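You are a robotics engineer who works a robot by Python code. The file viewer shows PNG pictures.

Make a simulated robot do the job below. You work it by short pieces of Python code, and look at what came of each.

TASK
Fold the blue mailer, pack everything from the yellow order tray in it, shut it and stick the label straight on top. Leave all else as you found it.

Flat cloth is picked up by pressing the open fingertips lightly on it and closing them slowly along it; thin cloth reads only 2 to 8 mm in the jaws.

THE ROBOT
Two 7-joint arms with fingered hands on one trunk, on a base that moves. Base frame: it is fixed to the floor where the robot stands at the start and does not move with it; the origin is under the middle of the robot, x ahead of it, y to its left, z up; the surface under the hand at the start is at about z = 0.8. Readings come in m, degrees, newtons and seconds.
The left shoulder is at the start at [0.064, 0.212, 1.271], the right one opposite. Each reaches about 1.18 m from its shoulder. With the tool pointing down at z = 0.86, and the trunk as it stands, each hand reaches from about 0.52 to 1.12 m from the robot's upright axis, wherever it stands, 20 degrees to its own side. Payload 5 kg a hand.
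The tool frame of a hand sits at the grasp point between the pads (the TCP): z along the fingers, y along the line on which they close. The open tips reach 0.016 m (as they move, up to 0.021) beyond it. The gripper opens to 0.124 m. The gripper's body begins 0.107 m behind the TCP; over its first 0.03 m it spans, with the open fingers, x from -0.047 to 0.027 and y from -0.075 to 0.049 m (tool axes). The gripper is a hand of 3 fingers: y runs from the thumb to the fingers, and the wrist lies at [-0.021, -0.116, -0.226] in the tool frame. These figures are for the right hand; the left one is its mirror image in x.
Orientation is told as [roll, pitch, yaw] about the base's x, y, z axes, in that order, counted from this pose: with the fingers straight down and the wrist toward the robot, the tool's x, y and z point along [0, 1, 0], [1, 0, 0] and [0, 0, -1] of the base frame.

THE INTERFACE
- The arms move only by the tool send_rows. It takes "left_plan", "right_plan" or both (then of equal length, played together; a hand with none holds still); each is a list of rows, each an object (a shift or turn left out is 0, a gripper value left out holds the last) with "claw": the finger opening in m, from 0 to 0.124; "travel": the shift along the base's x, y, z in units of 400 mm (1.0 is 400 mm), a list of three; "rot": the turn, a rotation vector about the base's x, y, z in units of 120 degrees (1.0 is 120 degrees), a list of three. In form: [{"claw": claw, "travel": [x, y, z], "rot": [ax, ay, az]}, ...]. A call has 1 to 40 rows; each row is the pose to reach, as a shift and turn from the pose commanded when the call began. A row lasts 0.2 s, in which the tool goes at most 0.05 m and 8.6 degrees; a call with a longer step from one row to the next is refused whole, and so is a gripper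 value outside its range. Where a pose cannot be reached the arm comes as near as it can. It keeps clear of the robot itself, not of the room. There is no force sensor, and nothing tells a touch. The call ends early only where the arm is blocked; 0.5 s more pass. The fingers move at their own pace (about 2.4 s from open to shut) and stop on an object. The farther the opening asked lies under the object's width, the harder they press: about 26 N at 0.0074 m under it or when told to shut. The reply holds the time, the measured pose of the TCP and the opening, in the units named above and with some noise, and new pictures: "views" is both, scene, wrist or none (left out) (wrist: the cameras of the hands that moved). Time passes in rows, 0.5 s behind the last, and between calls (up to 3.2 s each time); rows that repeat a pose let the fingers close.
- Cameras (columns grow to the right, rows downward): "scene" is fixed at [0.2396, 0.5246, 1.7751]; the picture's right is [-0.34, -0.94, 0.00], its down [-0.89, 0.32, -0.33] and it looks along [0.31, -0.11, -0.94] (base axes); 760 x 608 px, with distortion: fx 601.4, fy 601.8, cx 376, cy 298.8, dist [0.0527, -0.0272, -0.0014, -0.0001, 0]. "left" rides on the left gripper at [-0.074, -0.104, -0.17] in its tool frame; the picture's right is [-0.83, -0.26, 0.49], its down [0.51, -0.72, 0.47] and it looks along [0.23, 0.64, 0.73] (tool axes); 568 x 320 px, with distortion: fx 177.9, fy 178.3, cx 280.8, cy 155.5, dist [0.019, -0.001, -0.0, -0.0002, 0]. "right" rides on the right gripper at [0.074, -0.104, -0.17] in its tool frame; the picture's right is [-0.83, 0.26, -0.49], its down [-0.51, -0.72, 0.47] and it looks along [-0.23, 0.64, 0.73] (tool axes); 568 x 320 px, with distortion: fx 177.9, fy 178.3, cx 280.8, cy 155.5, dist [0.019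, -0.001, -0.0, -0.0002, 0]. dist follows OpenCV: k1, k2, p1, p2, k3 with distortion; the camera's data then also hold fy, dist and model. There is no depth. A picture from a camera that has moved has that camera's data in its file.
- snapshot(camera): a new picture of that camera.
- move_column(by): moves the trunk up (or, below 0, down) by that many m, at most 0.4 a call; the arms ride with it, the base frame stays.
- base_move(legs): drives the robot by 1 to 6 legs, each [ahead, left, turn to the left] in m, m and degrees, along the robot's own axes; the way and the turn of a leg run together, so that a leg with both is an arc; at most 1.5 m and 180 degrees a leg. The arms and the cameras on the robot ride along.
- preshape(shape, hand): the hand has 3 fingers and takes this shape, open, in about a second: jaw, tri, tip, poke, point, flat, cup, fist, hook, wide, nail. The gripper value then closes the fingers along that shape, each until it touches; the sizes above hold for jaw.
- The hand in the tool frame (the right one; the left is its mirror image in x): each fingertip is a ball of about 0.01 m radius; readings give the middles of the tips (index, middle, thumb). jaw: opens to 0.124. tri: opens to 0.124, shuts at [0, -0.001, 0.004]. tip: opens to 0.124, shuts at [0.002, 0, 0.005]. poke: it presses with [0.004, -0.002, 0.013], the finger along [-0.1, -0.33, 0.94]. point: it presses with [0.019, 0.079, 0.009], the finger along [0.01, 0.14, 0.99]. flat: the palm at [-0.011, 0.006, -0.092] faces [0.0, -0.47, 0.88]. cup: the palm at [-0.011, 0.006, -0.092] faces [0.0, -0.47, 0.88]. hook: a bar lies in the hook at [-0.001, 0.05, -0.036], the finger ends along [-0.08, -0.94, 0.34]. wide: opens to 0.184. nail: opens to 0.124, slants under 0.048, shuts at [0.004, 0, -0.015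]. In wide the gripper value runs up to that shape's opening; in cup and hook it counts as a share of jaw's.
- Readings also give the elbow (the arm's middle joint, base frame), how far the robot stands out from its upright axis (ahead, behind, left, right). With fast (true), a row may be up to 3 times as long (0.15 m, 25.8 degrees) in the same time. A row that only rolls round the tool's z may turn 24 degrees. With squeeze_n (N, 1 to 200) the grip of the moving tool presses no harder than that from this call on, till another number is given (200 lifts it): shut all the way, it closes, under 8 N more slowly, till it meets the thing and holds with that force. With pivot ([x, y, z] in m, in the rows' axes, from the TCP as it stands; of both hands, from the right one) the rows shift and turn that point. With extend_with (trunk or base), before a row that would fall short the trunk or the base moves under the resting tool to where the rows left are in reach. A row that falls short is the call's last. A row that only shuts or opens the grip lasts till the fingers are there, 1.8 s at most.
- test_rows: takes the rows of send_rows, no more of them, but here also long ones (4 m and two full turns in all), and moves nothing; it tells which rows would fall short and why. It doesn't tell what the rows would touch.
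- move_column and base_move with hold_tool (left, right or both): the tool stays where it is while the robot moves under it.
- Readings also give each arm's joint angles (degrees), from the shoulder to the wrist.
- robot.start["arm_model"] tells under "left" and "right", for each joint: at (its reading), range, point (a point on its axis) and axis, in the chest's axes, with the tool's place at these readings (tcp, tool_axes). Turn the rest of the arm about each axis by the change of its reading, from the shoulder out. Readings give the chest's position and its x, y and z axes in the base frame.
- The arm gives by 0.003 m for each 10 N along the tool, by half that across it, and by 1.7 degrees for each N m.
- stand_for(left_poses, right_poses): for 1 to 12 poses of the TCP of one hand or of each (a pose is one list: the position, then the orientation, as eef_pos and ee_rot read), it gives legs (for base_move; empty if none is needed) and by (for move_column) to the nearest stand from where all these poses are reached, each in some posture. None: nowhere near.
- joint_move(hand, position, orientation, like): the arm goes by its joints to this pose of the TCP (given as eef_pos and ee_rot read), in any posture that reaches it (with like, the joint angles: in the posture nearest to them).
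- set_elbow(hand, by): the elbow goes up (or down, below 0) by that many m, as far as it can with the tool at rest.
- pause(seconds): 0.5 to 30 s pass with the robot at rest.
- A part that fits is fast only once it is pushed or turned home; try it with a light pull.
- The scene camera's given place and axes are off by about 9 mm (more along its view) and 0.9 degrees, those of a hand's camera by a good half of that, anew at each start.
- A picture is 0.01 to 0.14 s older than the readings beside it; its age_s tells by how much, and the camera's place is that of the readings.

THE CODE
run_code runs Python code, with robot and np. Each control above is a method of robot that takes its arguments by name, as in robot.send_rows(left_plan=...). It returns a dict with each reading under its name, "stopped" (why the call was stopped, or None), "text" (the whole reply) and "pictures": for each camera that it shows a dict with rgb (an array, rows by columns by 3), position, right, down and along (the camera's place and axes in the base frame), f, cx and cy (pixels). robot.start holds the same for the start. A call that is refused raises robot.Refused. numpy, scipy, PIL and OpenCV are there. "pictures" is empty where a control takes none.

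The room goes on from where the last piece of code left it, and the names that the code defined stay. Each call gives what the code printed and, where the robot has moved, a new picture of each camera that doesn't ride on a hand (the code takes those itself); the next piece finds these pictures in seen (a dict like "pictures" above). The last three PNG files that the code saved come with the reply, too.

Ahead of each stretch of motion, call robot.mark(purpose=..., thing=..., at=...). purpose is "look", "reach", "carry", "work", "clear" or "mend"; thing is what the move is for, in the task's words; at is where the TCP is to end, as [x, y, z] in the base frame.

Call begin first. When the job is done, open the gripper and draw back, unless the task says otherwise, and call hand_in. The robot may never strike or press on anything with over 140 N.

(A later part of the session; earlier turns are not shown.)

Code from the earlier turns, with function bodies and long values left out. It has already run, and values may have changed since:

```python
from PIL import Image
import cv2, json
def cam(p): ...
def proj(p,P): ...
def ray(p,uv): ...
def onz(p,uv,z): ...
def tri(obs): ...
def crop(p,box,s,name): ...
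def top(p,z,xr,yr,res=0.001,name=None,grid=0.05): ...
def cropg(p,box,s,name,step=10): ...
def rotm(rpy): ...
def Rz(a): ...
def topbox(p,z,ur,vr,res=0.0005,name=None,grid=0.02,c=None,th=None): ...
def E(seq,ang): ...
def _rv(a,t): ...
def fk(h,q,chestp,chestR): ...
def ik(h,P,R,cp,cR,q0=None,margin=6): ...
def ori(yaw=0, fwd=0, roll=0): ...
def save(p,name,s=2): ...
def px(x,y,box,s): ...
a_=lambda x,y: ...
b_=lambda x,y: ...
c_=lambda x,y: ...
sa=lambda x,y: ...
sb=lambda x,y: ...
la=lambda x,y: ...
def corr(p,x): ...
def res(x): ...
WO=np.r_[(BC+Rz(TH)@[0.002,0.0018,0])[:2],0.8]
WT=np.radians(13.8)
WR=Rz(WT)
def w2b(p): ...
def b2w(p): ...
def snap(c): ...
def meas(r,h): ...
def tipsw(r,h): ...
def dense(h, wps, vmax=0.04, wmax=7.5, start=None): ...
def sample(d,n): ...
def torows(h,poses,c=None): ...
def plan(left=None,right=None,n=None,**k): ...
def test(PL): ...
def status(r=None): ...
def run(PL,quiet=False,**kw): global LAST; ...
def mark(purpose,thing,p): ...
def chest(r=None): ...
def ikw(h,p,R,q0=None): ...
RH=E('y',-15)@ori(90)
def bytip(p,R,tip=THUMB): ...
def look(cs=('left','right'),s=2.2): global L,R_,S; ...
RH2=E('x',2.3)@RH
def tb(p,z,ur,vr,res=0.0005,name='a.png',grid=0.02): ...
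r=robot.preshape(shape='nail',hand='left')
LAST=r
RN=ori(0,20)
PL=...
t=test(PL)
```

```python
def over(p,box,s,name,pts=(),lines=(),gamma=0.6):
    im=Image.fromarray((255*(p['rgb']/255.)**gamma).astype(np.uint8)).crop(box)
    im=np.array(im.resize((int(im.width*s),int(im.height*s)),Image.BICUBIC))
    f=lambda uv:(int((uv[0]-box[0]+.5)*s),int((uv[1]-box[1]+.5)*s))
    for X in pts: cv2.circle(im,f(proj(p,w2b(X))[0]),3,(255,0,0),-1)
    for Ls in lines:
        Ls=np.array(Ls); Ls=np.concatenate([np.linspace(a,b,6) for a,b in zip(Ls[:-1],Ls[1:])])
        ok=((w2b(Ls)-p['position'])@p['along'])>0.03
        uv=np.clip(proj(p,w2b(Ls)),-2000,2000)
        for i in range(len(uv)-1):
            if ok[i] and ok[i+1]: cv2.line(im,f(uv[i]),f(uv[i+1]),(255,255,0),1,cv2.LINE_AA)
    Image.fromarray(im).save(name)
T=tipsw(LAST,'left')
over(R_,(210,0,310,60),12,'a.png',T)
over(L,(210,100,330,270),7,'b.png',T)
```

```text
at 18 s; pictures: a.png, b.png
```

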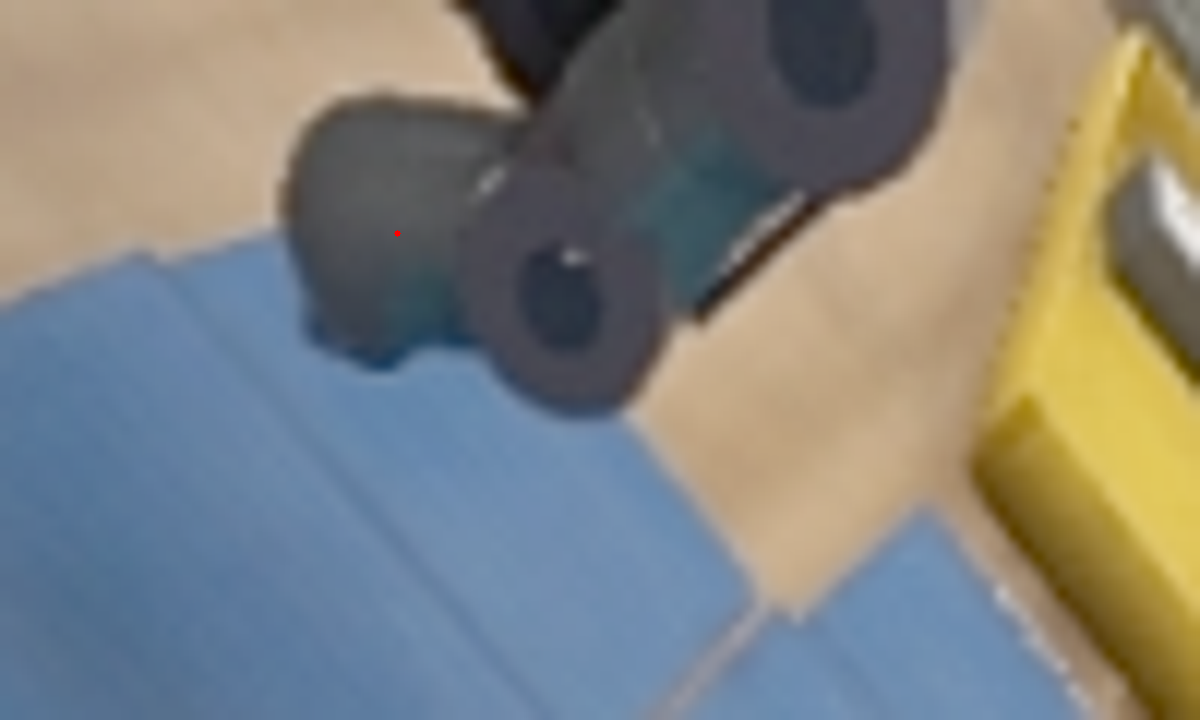

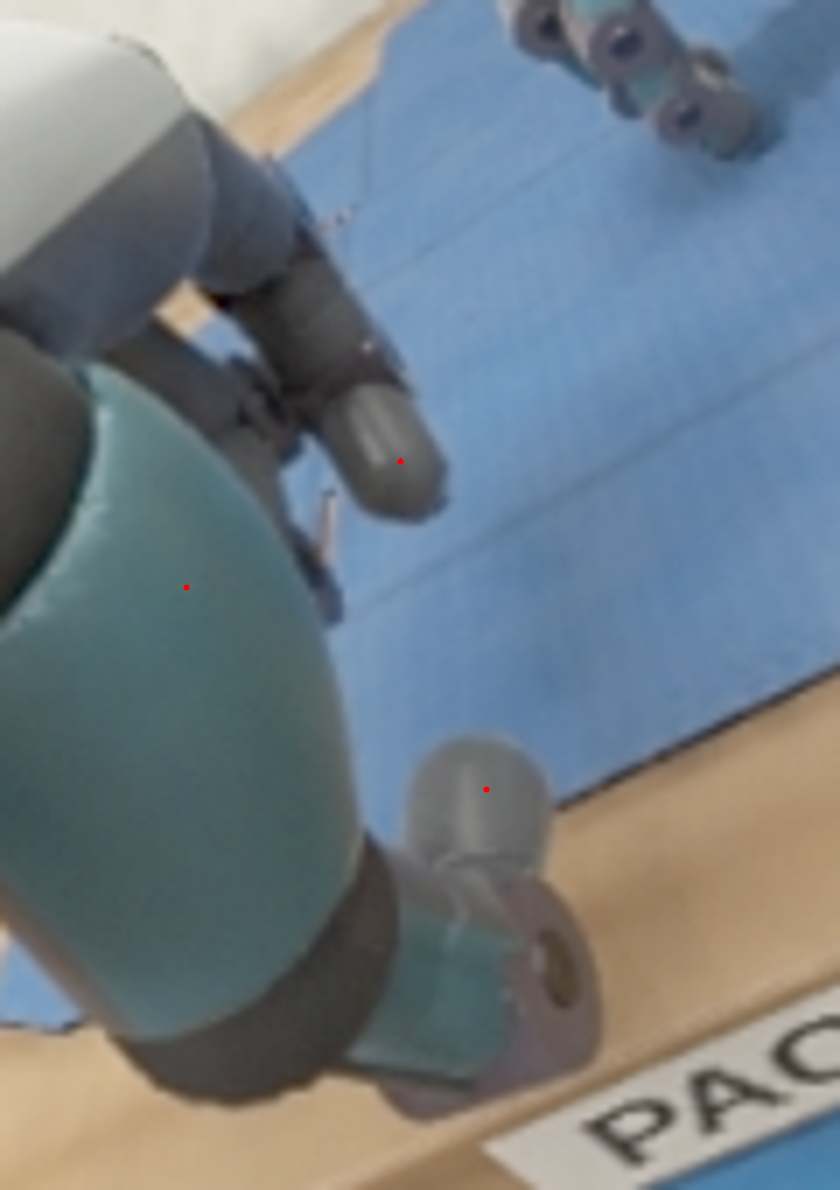

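```python
def onplane(p,uv,axis,val):
    C,d=ray(p,[uv]); C=b2w(C); d=d[0]@WR
    return C+d*(val-C[axis])/d[axis]
pl,Rl=meas(LAST,'left')
f=lambda x,y:px(x,y,(210,0),12)
for nm,uv,v in [('ballc',f(385,200),0.065),('dip',f(560,295),0.056),('pip',f(822,40),0.055),('nailfront',f(305,335),0.062),('nailback',f(400,362),0.060)]:
    X=onplane(R_,uv,1,v); print(nm,X.round(4),((X-pl)@Rl).round(4))
# thumb IP joint from left camera
X=onplane(L,px(555,965,(210,100),7),1,0.0654-0.012); print(X,((X-pl)@Rl).round(4))
print(b2w(R_['position']))
```

```text
ballc [-0.1399  0.065   0.0596] [-0.0038  0.0303 -0.0163]
dip [-0.1231  0.056   0.0708] [-0.0128  0.0499 -0.0211]
pip [-0.1191  0.055   0.1011] [-0.0139  0.064  -0.0482]
nailfront [-0.1387  0.062   0.0464] [-0.0068  0.027  -0.0034]
nailback [-0.1308  0.06    0.0531] [-0.0088  0.0367 -0.007 ]
[-0.23546761  0.0534      0.04752707] [-0.0151 -0.0637 -0.0374]
[-0.09853667 -0.1655163   0.16154809]
at 18 s; pictures: none, as the robot has not moved
```

```python
TN=np.array([-0.0032,-0.0311,-0.0162])
RN=ori(0,12)
PL=plan(left=[(bytip((-0.188,0.065,0.02),RN,TN),RN,None,0.012),(bytip((-0.188,0.065,0.0105),RN,TN),RN,None,0.005)]); t=test(PL)
print(ikw('left',*PL['left'][-1][:2]))
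print(ikw('left',*PL['left'][-1][:2],q0=[20,40,-30,130,-10,-70,30]))
```

```text
left hand would fall short: row 1, 2, 3, 4, 5 (row 1: the arm would meet the robot's body; short by 0.008 m and 3.0 degrees; another posture of the arm reaches the last pose; with extend_with the robot looks for a place from which the rows are in reach)
left fingertips at the last pose, as now bent (base frame): [[0.344, 0.581, 0.821], [0.297, 0.587, 0.855], [0.282, 0.567, 0.81]]
(array([  15.,   -4.,  -14.,  131.,  163.,   73., -171.]), np.float64(0.0023), np.float64(2.3), array([-0.71,  0.15, -0.  ]))
(array([ 25.,  23., -30., 131.,  -9., -79.,  37.]), np.float64(0.0), np.float64(0.0), array([-0.62,  0.35,  0.02]))
at 18 s; pictures: scene
```

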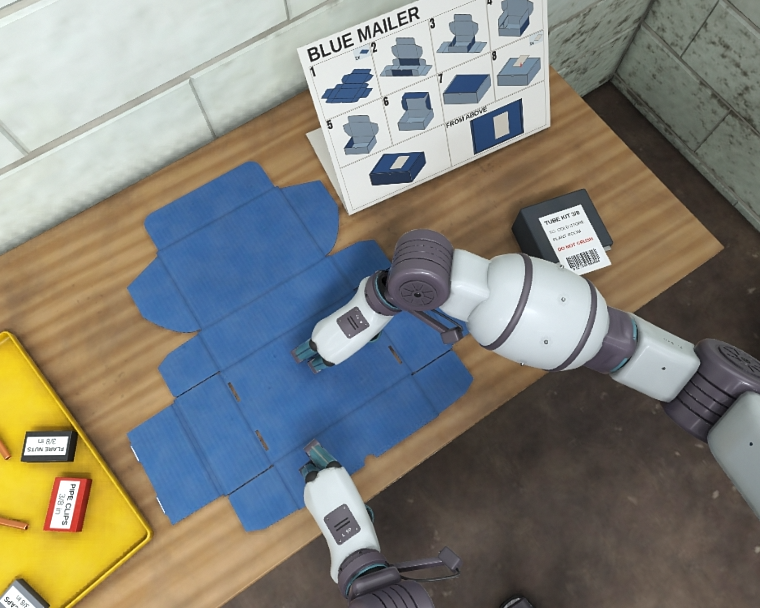

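```python
def jpath(h,q0,q1,n=10):
    c,cR_=chest()
    for t_ in np.linspace(0,1,n+1):
        p,R,pts=fk(h,np.array(q0)*(1-t_)+np.array(q1)*t_,c,cR_); print(round(t_,2),p.round(3),'z',R[:,2].round(2),'wrist',pts[5].round(2),'elb',pts[3].round(2))
tg=bytip((-0.2,0.065,0.06),RN,TN)
q1=ikw('left',tg,RN,q0=[20,40,-30,130,-10,-70,30]); print(q1)
jpath('left',LAST['left_joint angles'],q1[0])
```

```text
(array([ 26.,  20., -28., 136.,  -8., -86.,  34.]), np.float64(0.0), np.float64(0.0), array([-0.61,  0.34,  0.02]))
0.0 [-0.162  0.066  0.035] z [ 0.34  0.   -0.94] wrist [-0.35  0.09  0.21] elb [-0.67  0.32  0.01]
0.1 [-0.105  0.072  0.128] z [ 0.68 -0.06 -0.73] wrist [-0.35  0.09  0.21] elb [-0.66  0.32  0.01]
0.2 [-0.091  0.055  0.227] z [ 0.89 -0.17 -0.42] wrist [-0.34  0.09  0.22] elb [-0.66  0.32  0.01]
0.3 [-0.112  0.013  0.301] z [ 0.93 -0.34 -0.15] wrist [-0.34  0.09  0.22] elb [-0.65  0.33  0.01]
0.4 [-0.15  -0.045  0.332] z [ 0.84 -0.55 -0.04] wrist [-0.34  0.09  0.22] elb [-0.65  0.33  0.01]
0.5 [-0.187 -0.099  0.313] z [ 0.69 -0.71 -0.13] wrist [-0.34  0.09  0.23] elb [-0.64  0.33  0.01]
0.6 [-0.206 -0.131  0.256] z [ 0.56 -0.75 -0.36] wrist [-0.33  0.09  0.23] elb [-0.64  0.33  0.01]
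0.7 [-0.206 -0.128  0.183] z [ 0.46 -0.63 -0.63] wrist [-0.33  0.09  0.23] elb [-0.63  0.33  0.01]
0.8 [-0.192 -0.088  0.116] z [ 0.37 -0.41 -0.83] wrist [-0.33  0.09  0.24] elb [-0.62  0.33  0.01]
0.9 [-0.175 -0.019  0.069] z [ 0.28 -0.18 -0.94] wrist [-0.33  0.09  0.24] elb [-0.62  0.33  0.02]
1.0 [-0.166  0.065  0.05 ] z [ 0.21 -0.01 -0.98] wrist [-0.33  0.09  0.25] elb [-0.61  0.33  0.02]
at 18 s; pictures: none, as the robot has not moved
```

```python
for yw,fw in [(0,20),(0,17),(10,16),(-10,16),(15,14),(-20,14)]:
    RN=ori(yw,fw)
    PL=plan(left=[(bytip((-0.188,0.065,0.02),RN,TN),RN,None,0.012),(bytip((-0.188,0.065,0.0105),RN,TN),RN,None,0.005),(bytip((-0.174,0.065,0.0105),RN,TN),RN,None,0.005)])
    print(yw,fw,robot.test_rows(left_plan=torows('left',PL['left']))['text'].split('\n')[0][:150], ikw('left',*PL['left'][-1][:2]))
```

```text
0 20 every row is in reach (array([  19.,   18.,  -26.,  130.,  163.,   69., -146.]), np.float64(0.0006), np.float64(0.6), array([-0.67,  0.32,  0.01]))
0 17 left hand would fall short: row 1, 2, 3, 4, 5, 6, 7 (row 1: joint 5 at its end (1 is at the shoulder); short by 0.007 m and 1.0 degrees; another postu (array([  15.,    4.,  -18.,  130.,  163.,   68., -162.]), np.float64(0.0017), np.float64(1.7), array([-0.7 ,  0.21, -0.01]))
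10 16 every row is in reach (array([  25.,   20.,  -32.,  129.,  160.,   81., -134.]), np.float64(0.0), np.float64(0.0), array([-0.62,  0.33,  0.02]))
-10 16 left hand would fall short: row 1, 2, 3, 4, 5, 6, 7 (row 1: joint 5 at its end (1 is at the shoulder); short by 0.01 m and 5.0 degrees; another postur (array([  24.,   27.,  -35.,  130.,  163.,   68., -140.]), np.float64(0.0082), np.float64(8.3), array([-0.63,  0.38,  0.03]))
15 14 every row is in reach (array([  24.,   14.,  -29.,  129.,  156.,   84., -137.]), np.float64(0.0), np.float64(0.0), array([-0.63,  0.29,  0.  ]))
-20 14 left hand would fall short: row 1, 2, 3, 4, 5, 6, 7, 8 (row 1: joint 5 at its end (1 is at the shoulder); short by 0.009 m and 7.0 degrees; another po (array([ 120.,   39., -146.,  128.,  163.,   59.,  -54.]), np.float64(0.0064), np.float64(7.1), array([-0.27,  0.48,  0.48]))
at 18 s; pictures: scene
```

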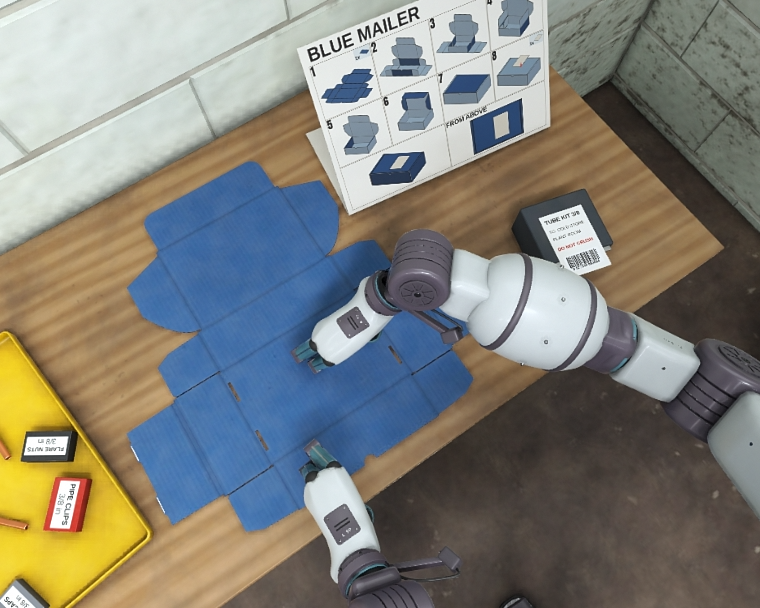

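```python
RN=ori(12,14)
PL=plan(left=[(bytip((-0.188,0.065,0.02),RN,TN),RN,None,0.012),(bytip((-0.188,0.065,0.0105),RN,TN),RN,None,0.005)])
t=test(PL)
if 'every row' in t['text']:
    mark('reach','blue mailer front wall',PL['left'][-1][0]); run(PL); look(()); print(LAST['left_fingertips'])
    T=tipsw(LAST,'left'); over(L,(210,100,350,270),7,'b.png',T)
```

```text
every row is in reach
left fingertips at the last pose, as now bent (base frame): [[0.339, 0.593, 0.823], [0.291, 0.589, 0.856], [0.282, 0.567, 0.809]]
["left joints allow a turn about the tool's z of: [10.0, -90.0]"]
t 19.2 stopped None
left pos [-0.1557  0.0731  0.0025] err mm [-0.3 -2.1  0.2] rot err [ 0.1 -0.2 -0.2] w 0.0422 q [20.7, 12.7, -27.3, 130.2, 156.6, 81.6, -141.3] elbow [-0.66  0.28 -0.  ]
   tips [[-0.1279, 0.075, 0.0244], [-0.176, 0.0823, 0.0569], [-0.1884, 0.063, 0.0106]]
right pos [ 0.0147 -0.0588  0.0207] err mm [-0.3  1.2  3.2] rot err [-0.3  0.  -0.1] w 0.06 q [62.4, 28.1, -41.5, 94.3, 67.1, -70.2, -55.7] elbow [-0.37 -0.44  0.15]
   tips [[0.0076, -0.019, 0.0155], [0.0307, -0.0203, 0.0216], [0.0154, -0.0997, 0.0162]]
[[-0.0038, 0.0321, -0.0145], [0.0133, -0.0041, -0.0571], [-0.0032, -0.0311, -0.0162]]
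at 19 s; pictures: scene, b.png
```

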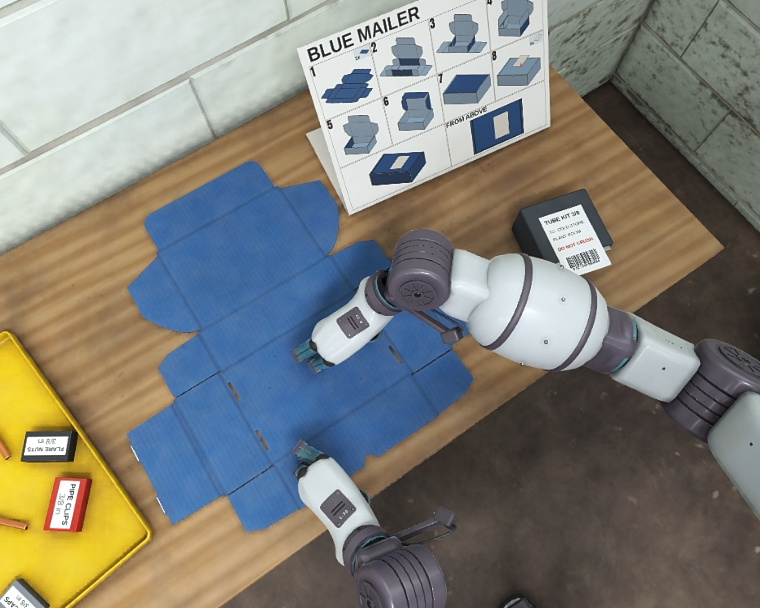

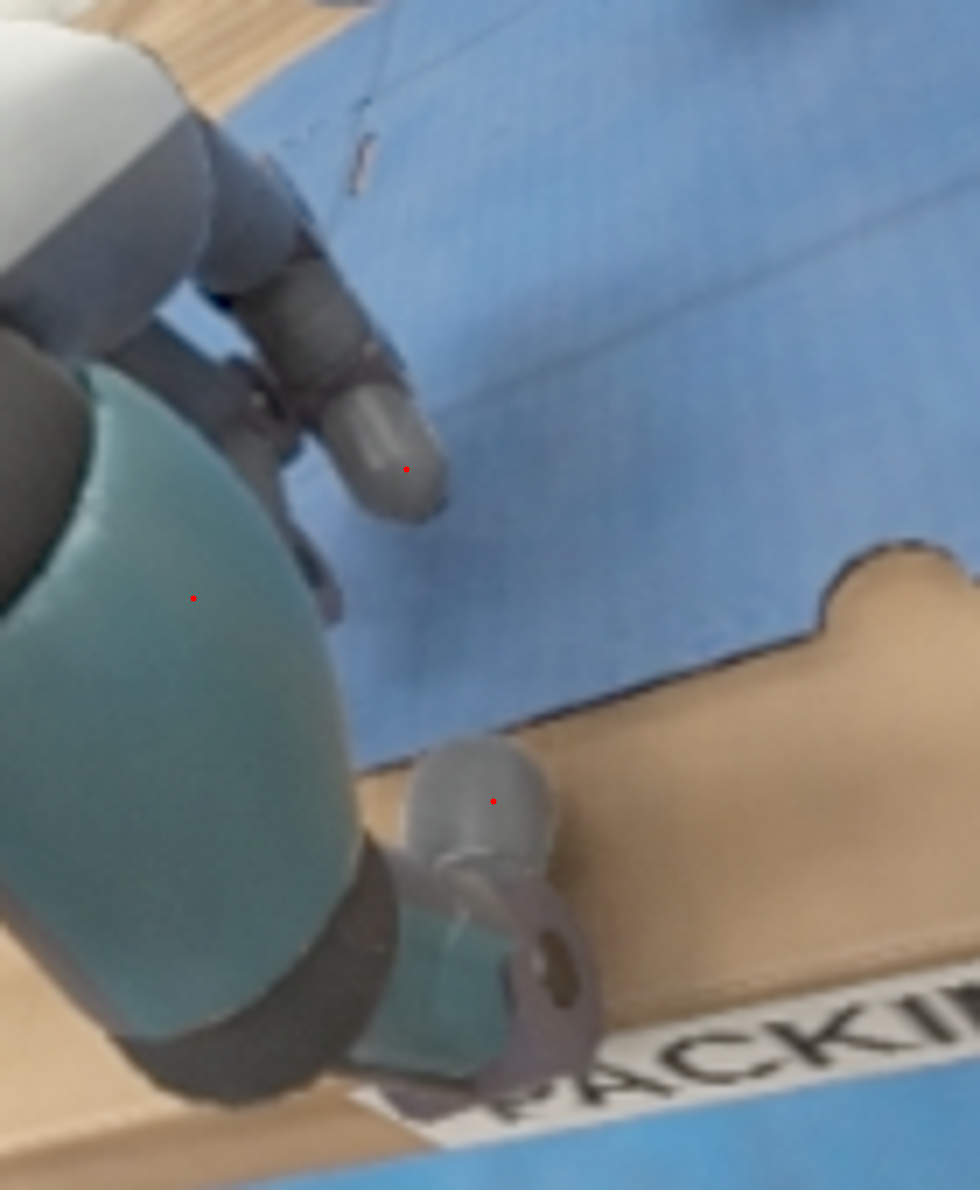

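```python
run(plan(left=[(bytip((-0.187,0.065,0.0075),RN,TN),RN,None,0.005)])); print(LAST['left_fingertips'])
```

```text
["left joints allow a turn about the tool's z of: [10.0, -90.0]"]
t 19.9 stopped None
left pos [-0.1553  0.0735  0.002 ] err mm [-1.  -1.7  2.7] rot err [ 0.   0.3 -0.2] w 0.0442 q [20.8, 12.7, -27.1, 130.0, 156.9, 81.8, -141.4] elbow [-0.65  0.28 -0.  ]
   tips [[-0.1274, 0.0755, 0.0237], [-0.1752, 0.0829, 0.0565], [-0.1904, 0.0629, 0.0103]]
right pos [ 0.0145 -0.0588  0.0207] err mm [-0.5  1.2  3.2] rot err [-0.3  0.  -0.1] w 0.06 q [62.4, 28.1, -41.5, 94.3, 67.1, -70.1, -55.7] elbow [-0.37 -0.44  0.15]
   tips [[0.0074, -0.019, 0.0155], [0.0305, -0.0202, 0.0216], [0.0153, -0.0997, 0.0162]]
[[-0.0038, 0.0321, -0.0145], [0.0133, -0.0041, -0.0571], [-0.0032, -0.0335, -0.0167]]
at 20 s; pictures: scene
```

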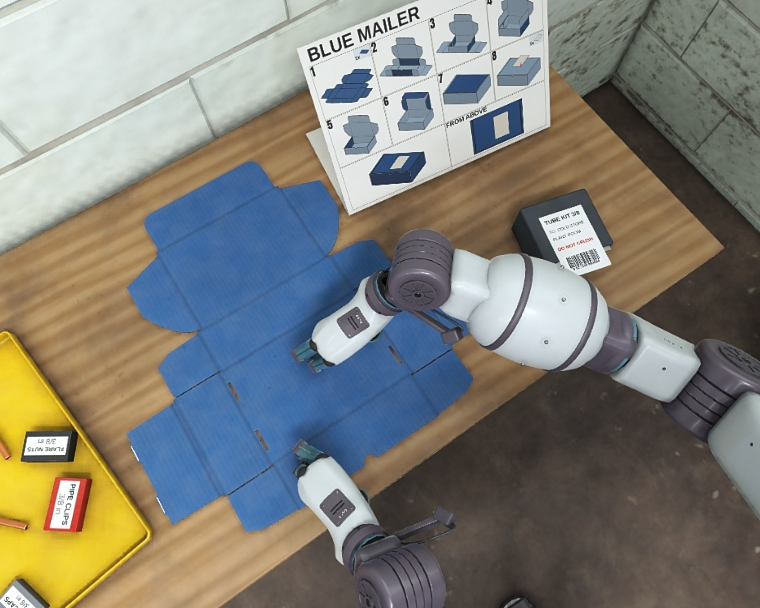

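```python
mark('work','blue mailer front wall',bytip((-0.173,0.065,0.009),RN,TN))
run(plan(left=[(bytip((-0.183,0.065,0.009),RN,TN),RN,None,0.004),(bytip((-0.173,0.065,0.009),RN,TN),RN,None,0.004)])); print(LAST['left_fingertips'])
Lp=L; look(()); T=tipsw(LAST,'left'); over(L,(210,100,350,270),7,'b.png',T)
```

```text
["left joints allow a turn about the tool's z of: [10.0, -90.0]"]
t 21.1 stopped None
left pos [-0.1426  0.073   0.0032] err mm [-2.3 -2.2  2.4] rot err [-0.1  0.3 -0.4] w 0.044 q [22.4, 12.5, -26.8, 128.7, 157.9, 81.9, -141.7] elbow [-0.64  0.27 -0.  ]
   tips [[-0.1147, 0.0748, 0.0249], [-0.1624, 0.0825, 0.0577], [-0.1782, 0.0622, 0.0102]]
right pos [ 0.0145 -0.0594  0.0207] err mm [-0.5  0.6  3.2] rot err [-0.3 -0.1 -0. ] w 0.0603 q [62.4, 28.1, -41.5, 94.2, 67.2, -70.1, -55.9] elbow [-0.37 -0.44  0.15]
   tips [[0.0073, -0.0196, 0.0155], [0.0304, -0.0208, 0.0216], [0.0166, -0.1002, 0.0164]]
[[-0.0038, 0.0321, -0.0145], [0.0133, -0.0041, -0.0571], [-0.0034, -0.0343, -0.0156]]
at 21 s; pictures: scene, b.png
```

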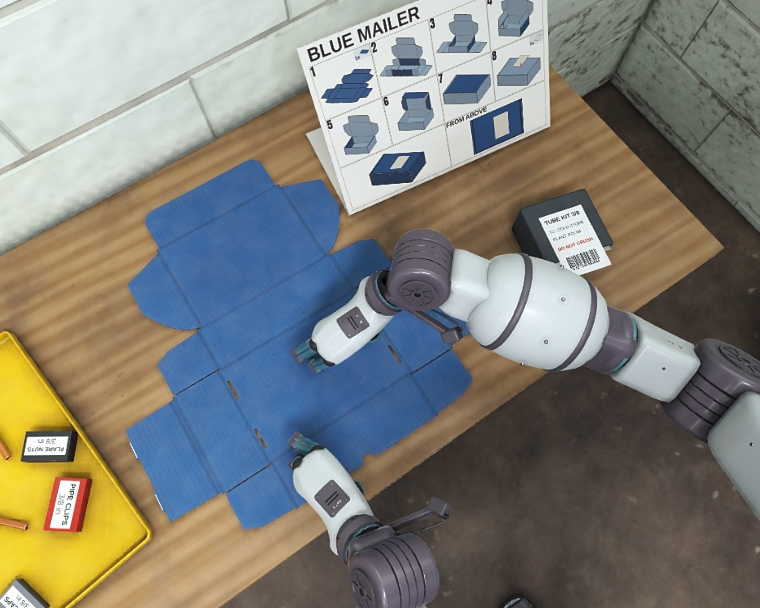

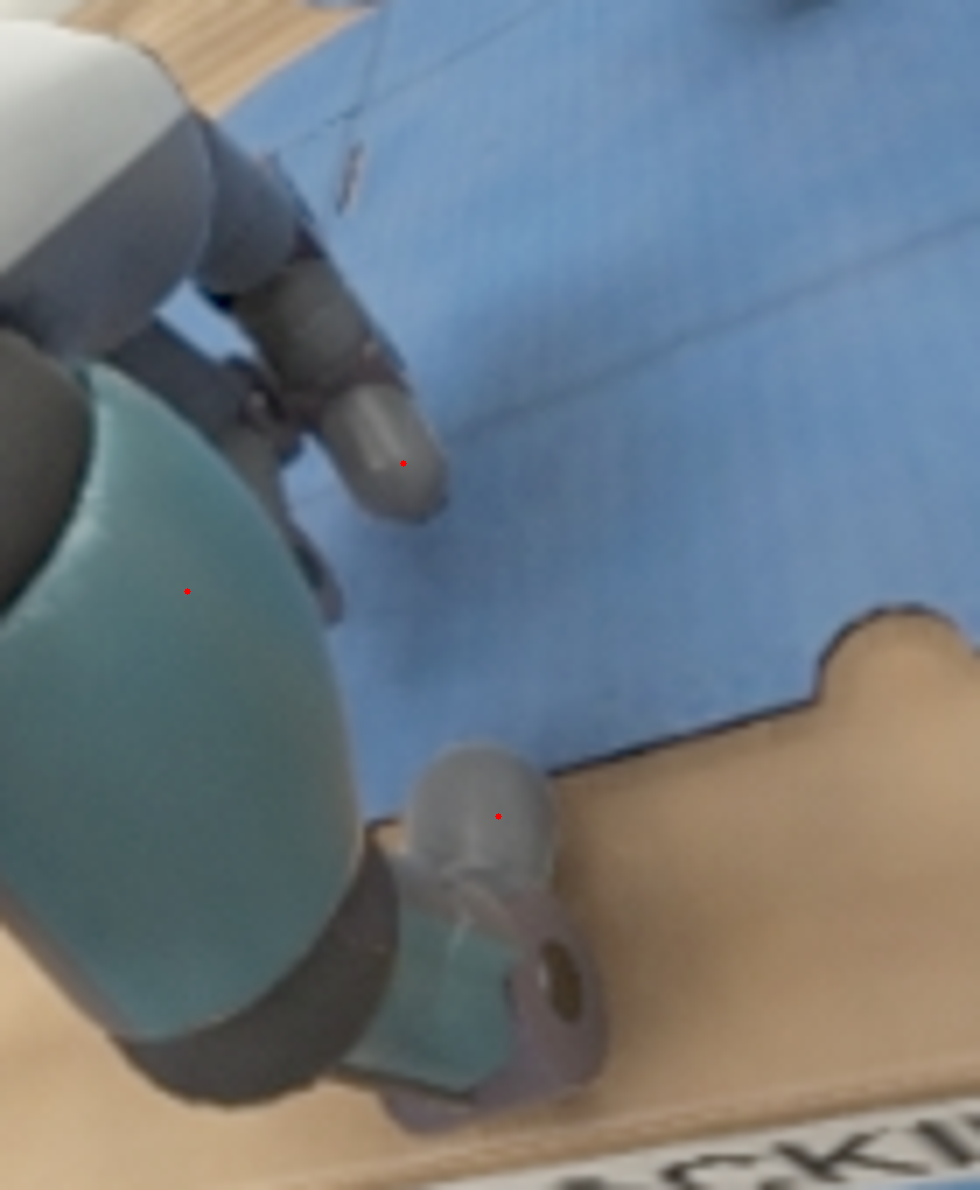

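```python
a=tb(Lp,0.002,(-0.23,-0.06),(-0.16,0.14),0.00025,None,0.01); b=tb(L,0.002,(-0.23,-0.06),(-0.16,0.14),0.00025,None,0.01)
Image.fromarray(np.vstack([a,b])).save('a.png')
tb(S,0.002,(-0.24,0.2),(-0.32,0.34),0.0005,'b.png');
```

```text
at 21 s; pictures: a.png, b.png
```

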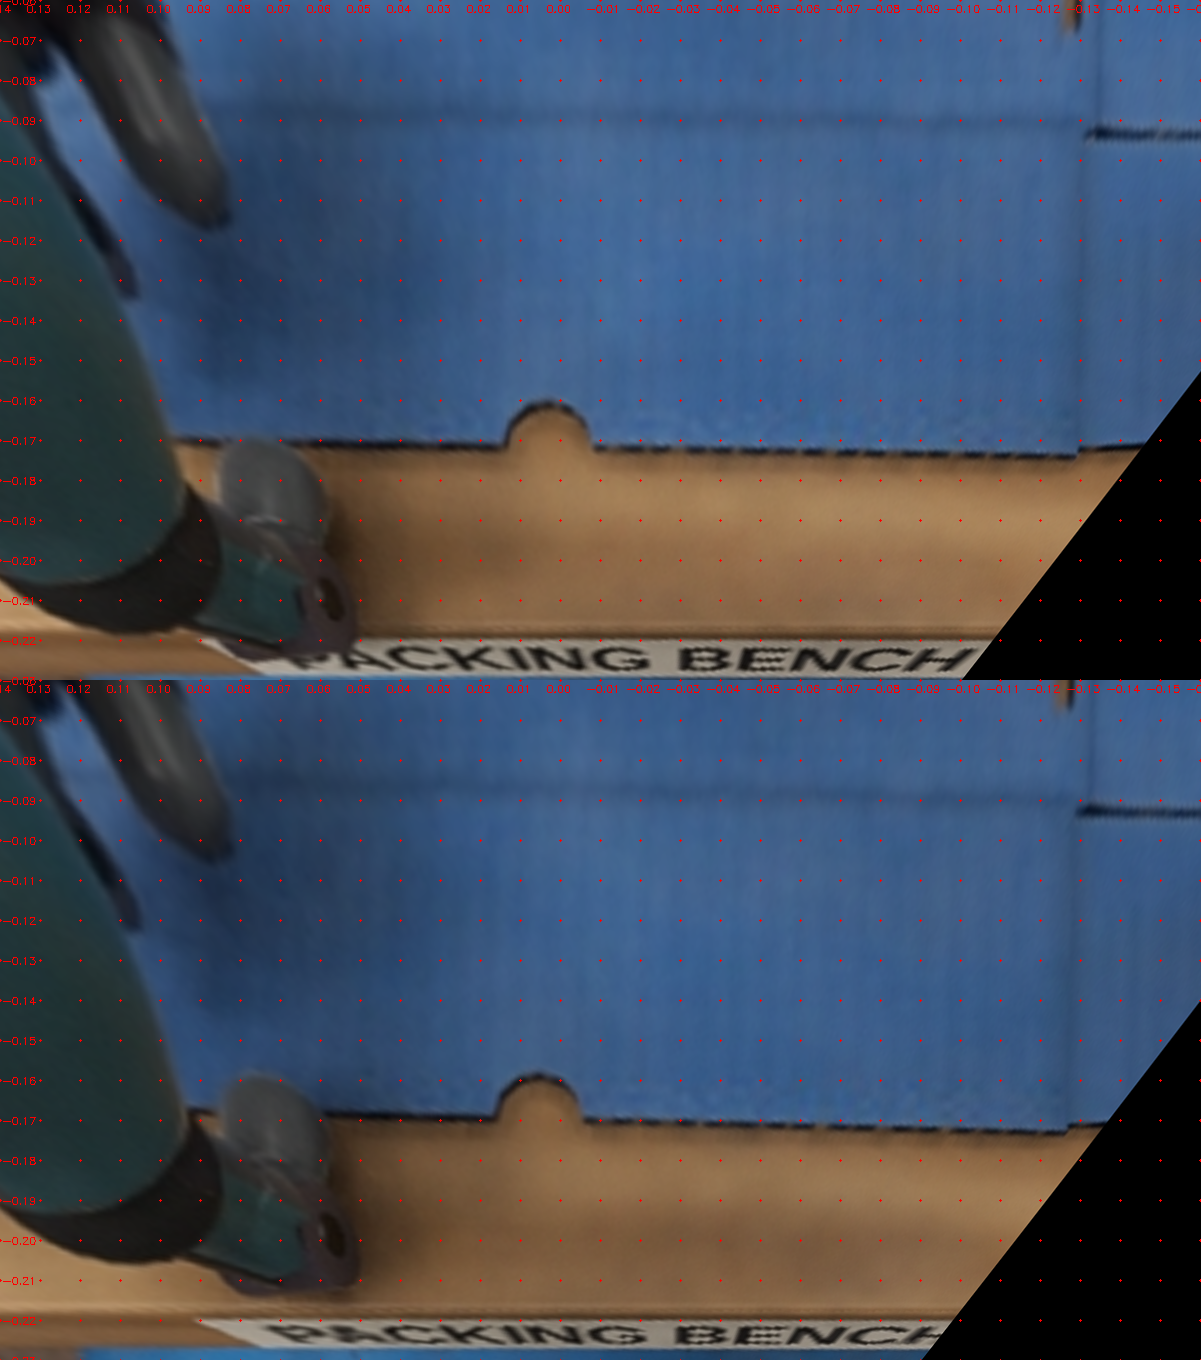

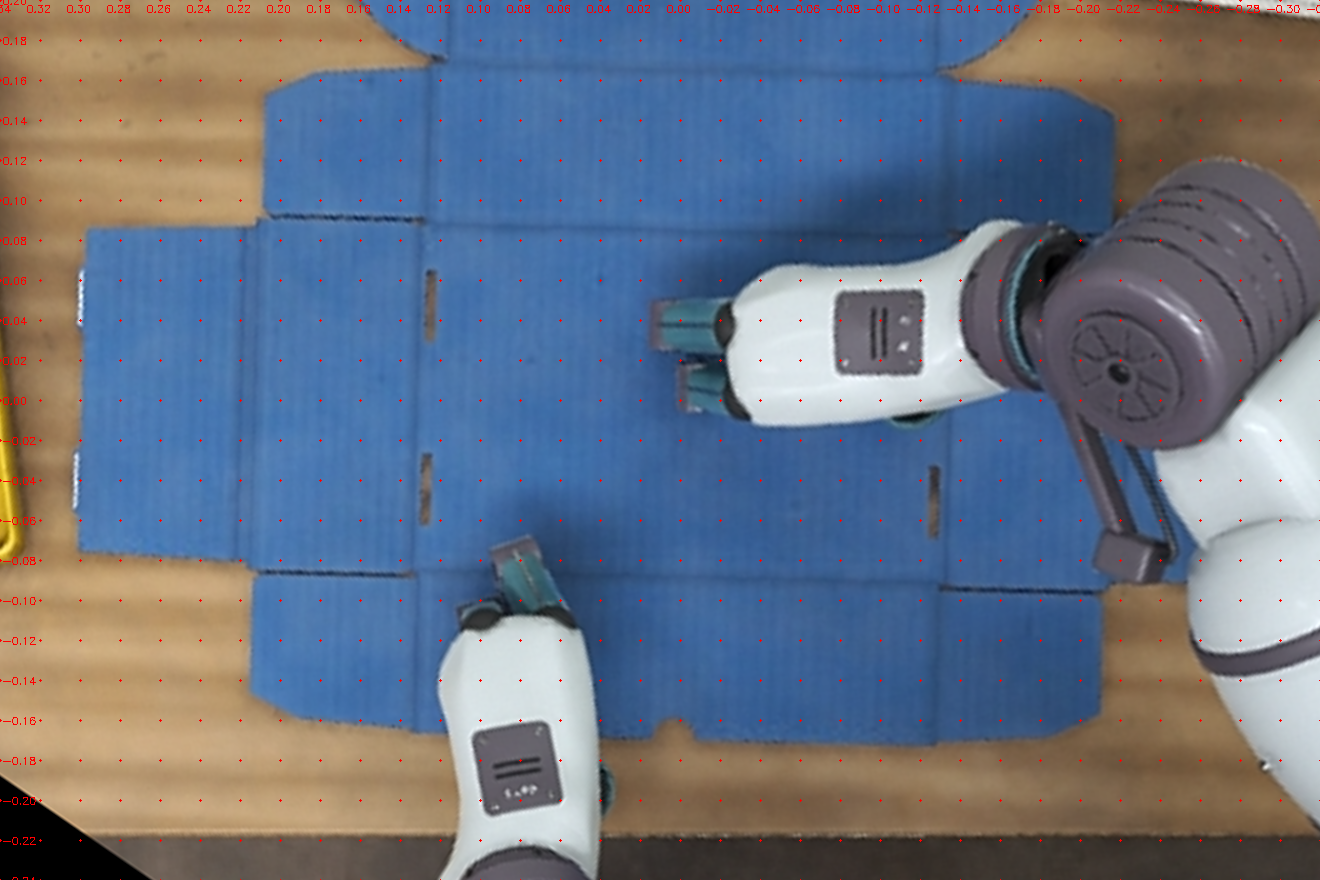

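```python
def arcF(th,r,uc=-0.087): return np.array([uc-r*np.cos(np.radians(th)),0.065,0.001+r*np.sin(np.radians(th))])
w=[(bytip(arcF(th,0.081)+[-0.005,0,0.0085],RN,TN),RN,None,0.005) for th in [2,5,10,15,20,25]]
PL=plan(left=w); t=test(PL)
if 'every row' in t['text']:
    mark('work','blue mailer front wall',w[-1][0]); run(PL); look(); print(LAST['left_fingertips'])
```

```text
every row is in reach
left fingertips at the last pose, as now bent (base frame): [[0.361, 0.599, 0.856], [0.313, 0.594, 0.889], [0.302, 0.571, 0.842]]
["left joints allow a turn about the tool's z of: [10.0, -90.0]"]
t 23.9 stopped None
left pos [-0.1339  0.0745  0.0341] err mm [-1.2 -0.8 -1.4] rot err [ 0.  -0.1 -0.2] w 0.0427 q [25.3, 11.9, -26.5, 130.5, 159.0, 85.8, -143.5] elbow [-0.62  0.27 -0.  ]
   tips [[-0.1061, 0.0764, 0.056], [-0.1541, 0.0838, 0.0885], [-0.168, 0.0645, 0.0419]]
right pos [ 0.0179 -0.0598  0.0204] err mm [2.9 0.2 2.9] rot err [-0.4 -0.3  0.2] w 0.0597 q [62.5, 28.0, -41.5, 94.1, 67.3, -70.1, -56.2] elbow [-0.37 -0.44  0.15]
   tips [[0.0107, -0.0201, 0.0151], [0.0338, -0.0212, 0.0213], [0.0189, -0.1013, 0.0157]]
[[-0.0038, 0.0321, -0.0145], [0.0133, -0.0041, -0.0571], [-0.0028, -0.0325, -0.0162]]
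at 24 s; pictures: scene, v_left.png, v_right.png
```

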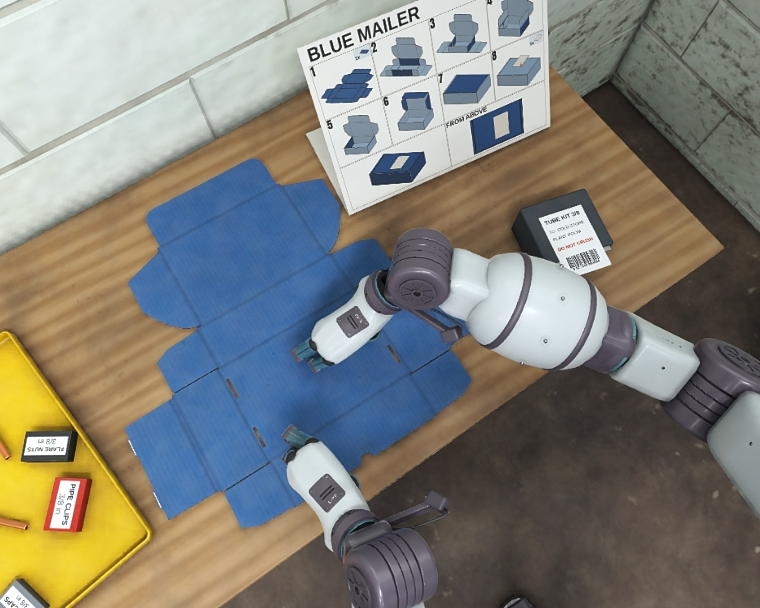

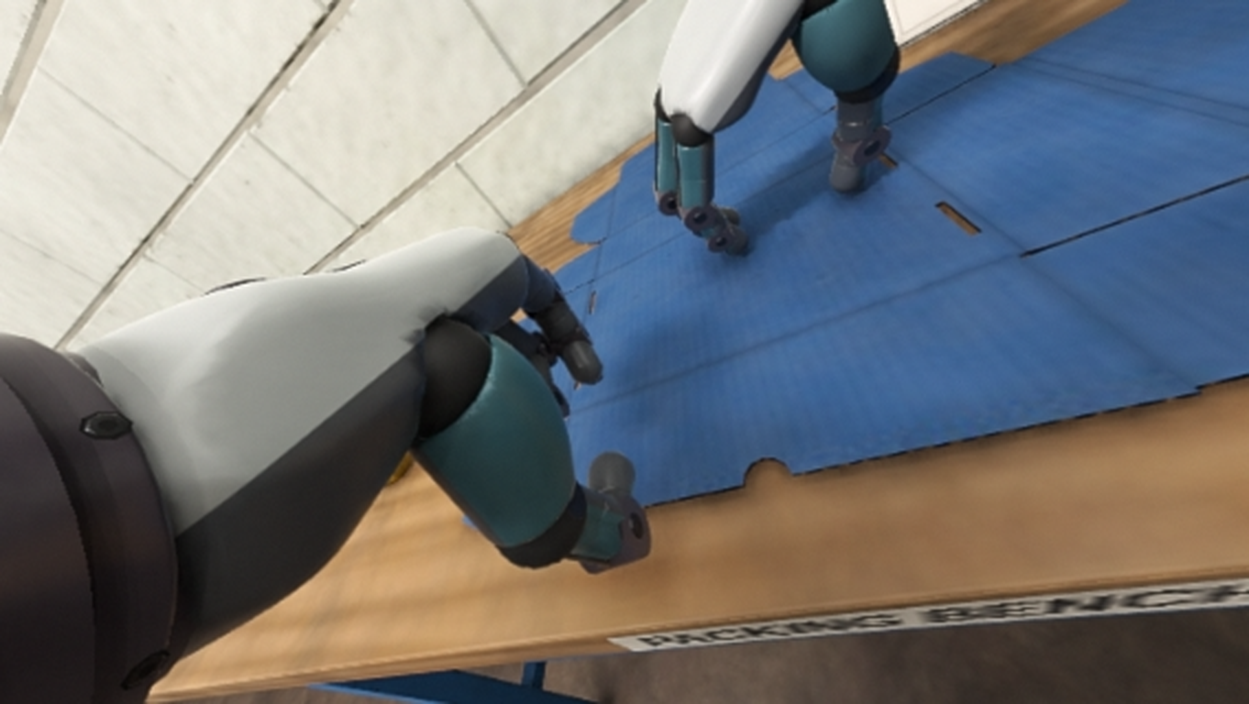

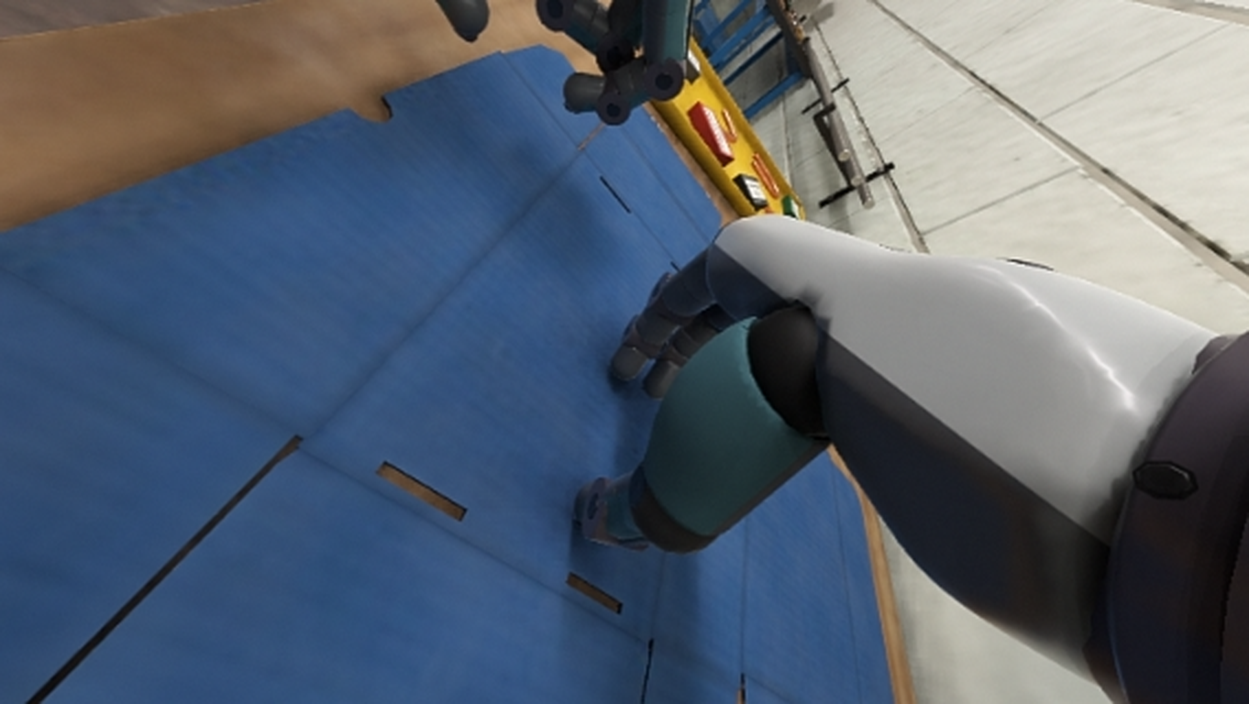

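```python
T=tipsw(LAST,'left')
over(R_,(190,0,300,64),12,'a.png',T)
# side view rectified on the plane v = tip
def side(p,v,ur,zr,res=0.0002,name=None,grid=0.01,gamma=0.6):
    us=np.arange(ur[0],ur[1],res); zs=np.arange(zr[1],zr[0],-res)
    Z,U=np.meshgrid(zs,us,indexing='ij')
    uv=proj(p,w2b(np.c_[U.ravel(),np.full(U.size,v),Z.ravel()])).astype(np.float32)
    im=cv2.remap((255*(p['rgb']/255.)**gamma).astype(np.uint8),uv[:,0].reshape(U.shape),uv[:,1].reshape(U.shape),cv2.INTER_CUBIC)
    for i in range(int(np.ceil(ur[0]/grid)),int(np.floor(ur[1]/grid))+1):
        c=int((i*grid-ur[0])/res); cv2.putText(im,f'{i*grid:.2f}',(c-14,12),0,0.35,(255,0,0),1)
        for j in range(int(np.ceil(zr[0]/grid)),int(np.floor(zr[1]/grid))+1):
            r_=int((zr[1]-j*grid)/res); cv2.circle(im,(c,r_),1,(255,0,0),-1); cv2.putText(im,f'{j*grid:.2f}',(2,r_+4),0,0.35,(255,0,0),1)
    if name: Image.fromarray(im).save(name)
    return im
side(R_,0.07,(-0.2,-0.06),(0.0,0.11),0.00012,'b.png');
```

```text
at 24 s; pictures: a.png, b.png
```

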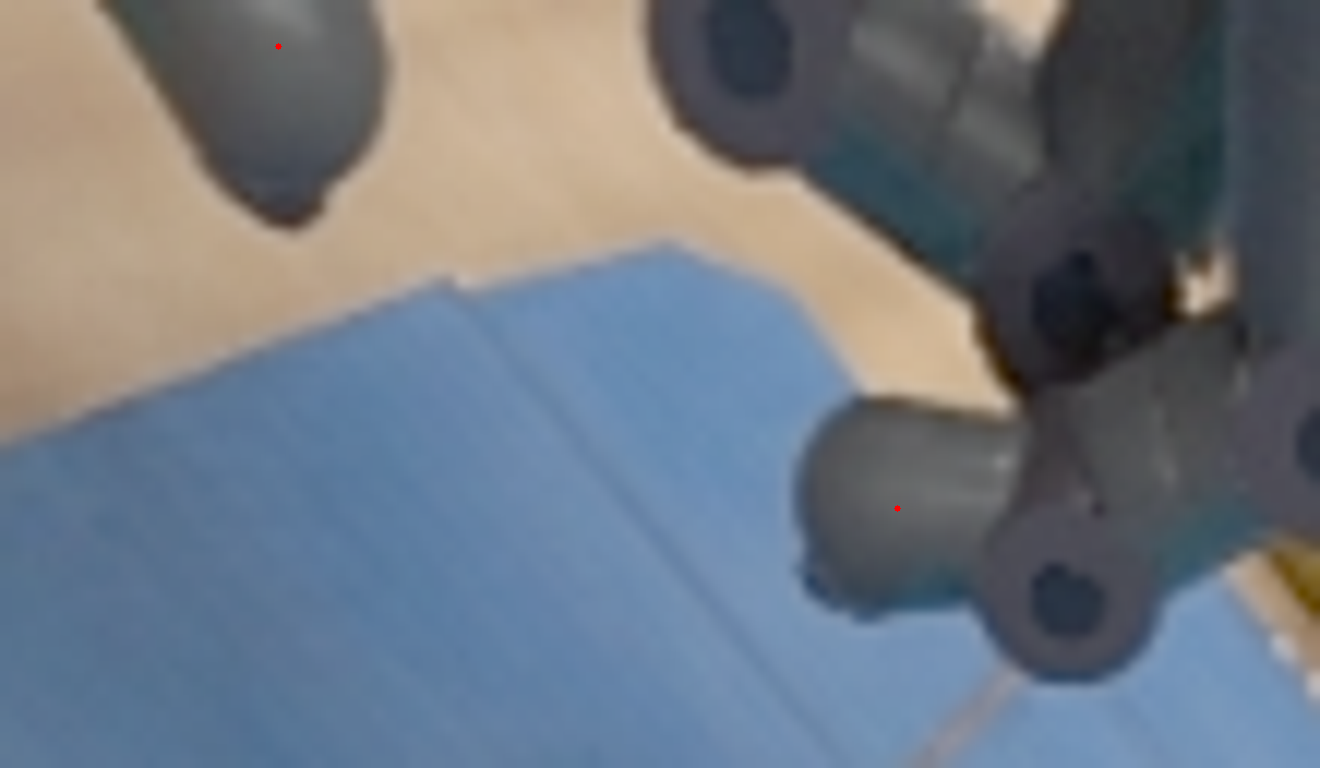

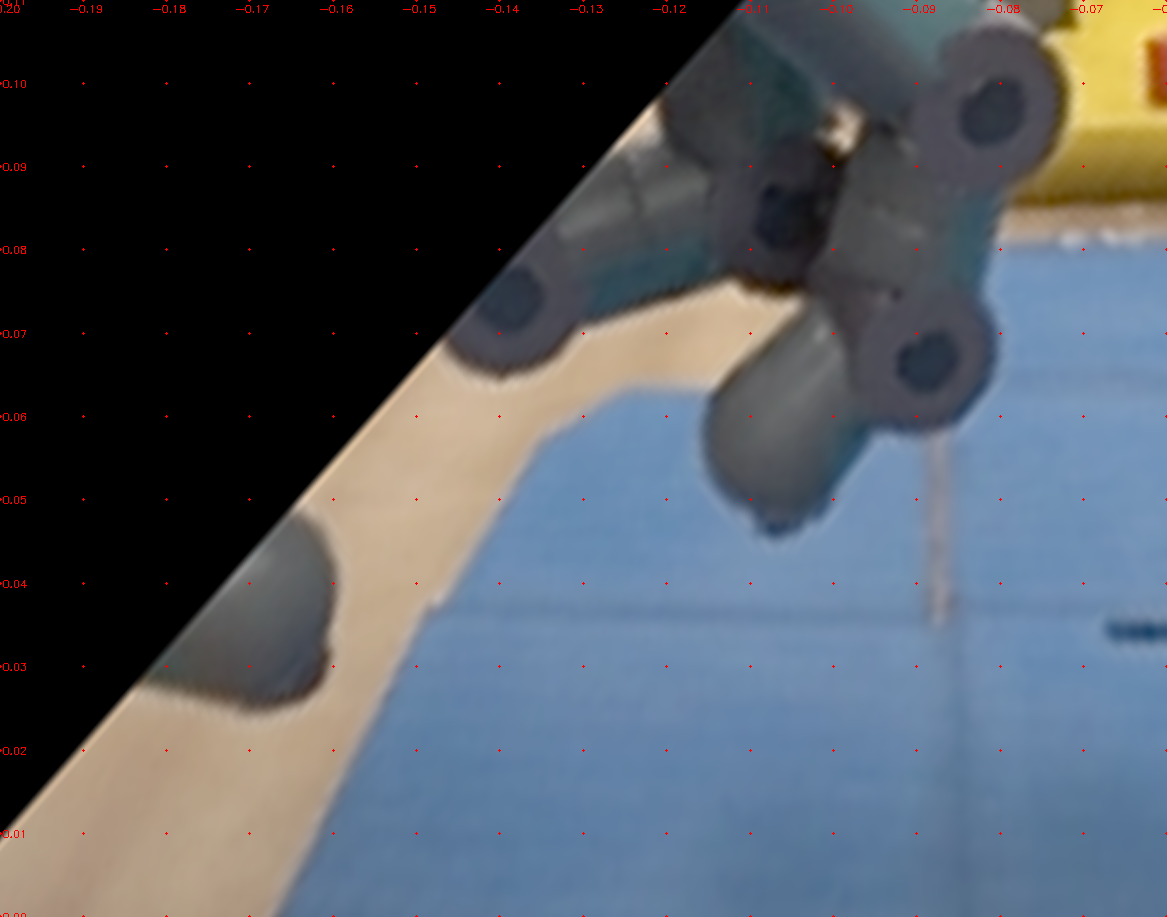

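```python
def zy(z,y):
    z=np.array(z,float); z/=np.linalg.norm(z); y=np.array(y,float); y=y-z*(y@z); y/=np.linalg.norm(y); return np.c_[np.cross(y,z),y,z]
def d2r(a): return np.radians(a)
def palmup(psi,e,rho,sg=1):
    z=np.array([np.sin(d2r(psi))*np.cos(d2r(e)),-sg*np.cos(d2r(psi))*np.cos(d2r(e)),-np.sin(d2r(e))])
    return zy(z,(np.sin(d2r(rho)),0,-np.cos(d2r(rho))))
def allik(h,p,R):
    out=[]
    for q0 in [[40,35,-35,100,0,-70,30],[40,35,-35,100,90,-70,-50],[40,35,-35,100,-90,70,120],[40,35,-35,100,100,60,-100],[40,35,-35,100,-90,-60,100],[40,35,-35,100,0,60,0],[40,35,-35,100,120,-80,80],[40,35,-35,100,-60,70,-100]]:
        o=ikw(h,p,R,q0)
        if o[1]<0.002 and o[2]<1 and not any(np.abs(o[0]-a[0]).max()<15 for a in out): out.append(o)
    for o in out: print('    ',o[0],o[3])
for nm,p,R in [('hook',(0.095,0.29,0.02),E('y',-15)@ori(-90)),('hook0',(0.04,0.26,0.02),ori(0,-10)),('hookend',(-0.085,0.29,0.02),E('y',-15)@ori(-90)),
               ('lid0',(-0.01,0.1,0.08),palmup(20,15,25)),('lid0b',(-0.03,0.1,0.06),palmup(20,15,50)),('lid1',(-0.19,0.1,0.12),palmup(20,15,70)),
               ('front',(-0.36,0.07,0.0),palmup(70,5,-70)),('side',(-0.24,0.28,0.04),ori(-15,75)),('pinch',(-0.18,0.13,0.04),ori(-90))]:
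    print(nm); allik('left',p,R)
```

```text
hook
     [ 74.  46. -50.  73.  95. -68. -84.] [-0.37  0.51  0.26]
     [ 87.  50. -73.  73. -71.  58.  94.] [-0.36  0.53  0.32]
hook0
     [ 82.  53. -71.  97.  51. -65.  47.] [-0.38  0.55  0.31]
     [  99.   54.  -94.   97. -124.   57. -126.] [-0.36  0.55  0.38]
hookend
     [ 54.  63. -41. 104.  94. -59. -73.] [-0.52  0.6   0.28]
     [ 72.  69. -67. 104. -78.  49. 105.] [-0.5   0.62  0.34]
lid0
     [ 39.  33. -18. 112.  52. -72. 124.] [-0.52  0.44  0.08]
     [  67.   57.  -62.  112. -119.   44.  -35.] [-0.45  0.57  0.27]
lid0b
     [ 28.  27. -11. 115.  42. -56.  98.] [-0.6   0.4   0.04]
     [ 116.   54. -134.  115.  161.   27.   41.] [-0.35  0.56  0.45]
     [  30.   36.  -19.  115. -138.   50.  -73.] [-0.58  0.46  0.08]
lid1
     [  4.  28.  -2. 137.  39. -43.  82.] [-0.77  0.41  0.06]
     [ 75.  74. -96. 137. 148.  37.   9.] [-0.53  0.64  0.36]
     [   4.   21.    2.  137. -137.   48. -107.] [-0.78  0.36  0.04]
front
     [ 18.  64. -62. 143. -26. -35. -78.] [-0.67  0.6   0.23]
     [ -23.   12.   -4.  143. -137.   49.   -1.] [-0.98  0.28  0.13]
     [ 40.  67. -87. 143. 145.  40. 116.] [-0.6   0.61  0.26]
side
     [  20.   72.  -61.  116. -106.  -74.  146.] [-0.65  0.63  0.29]
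     [  -5.   -5.   27.  116.  132.  -47. -115.] [-0.86  0.16  0.04]
     [-11.  53. -17. 116.  55.  52. -22.] [-0.8   0.57  0.21]
pinch
     [ 70.  59. -63. 117.  90. -60. -44.] [-0.45  0.58  0.29]
     [ 78.  60. -73. 117. -88.  55. 136.] [-0.44  0.59  0.32]
at 24 s; pictures: none, as the robot has not moved
```

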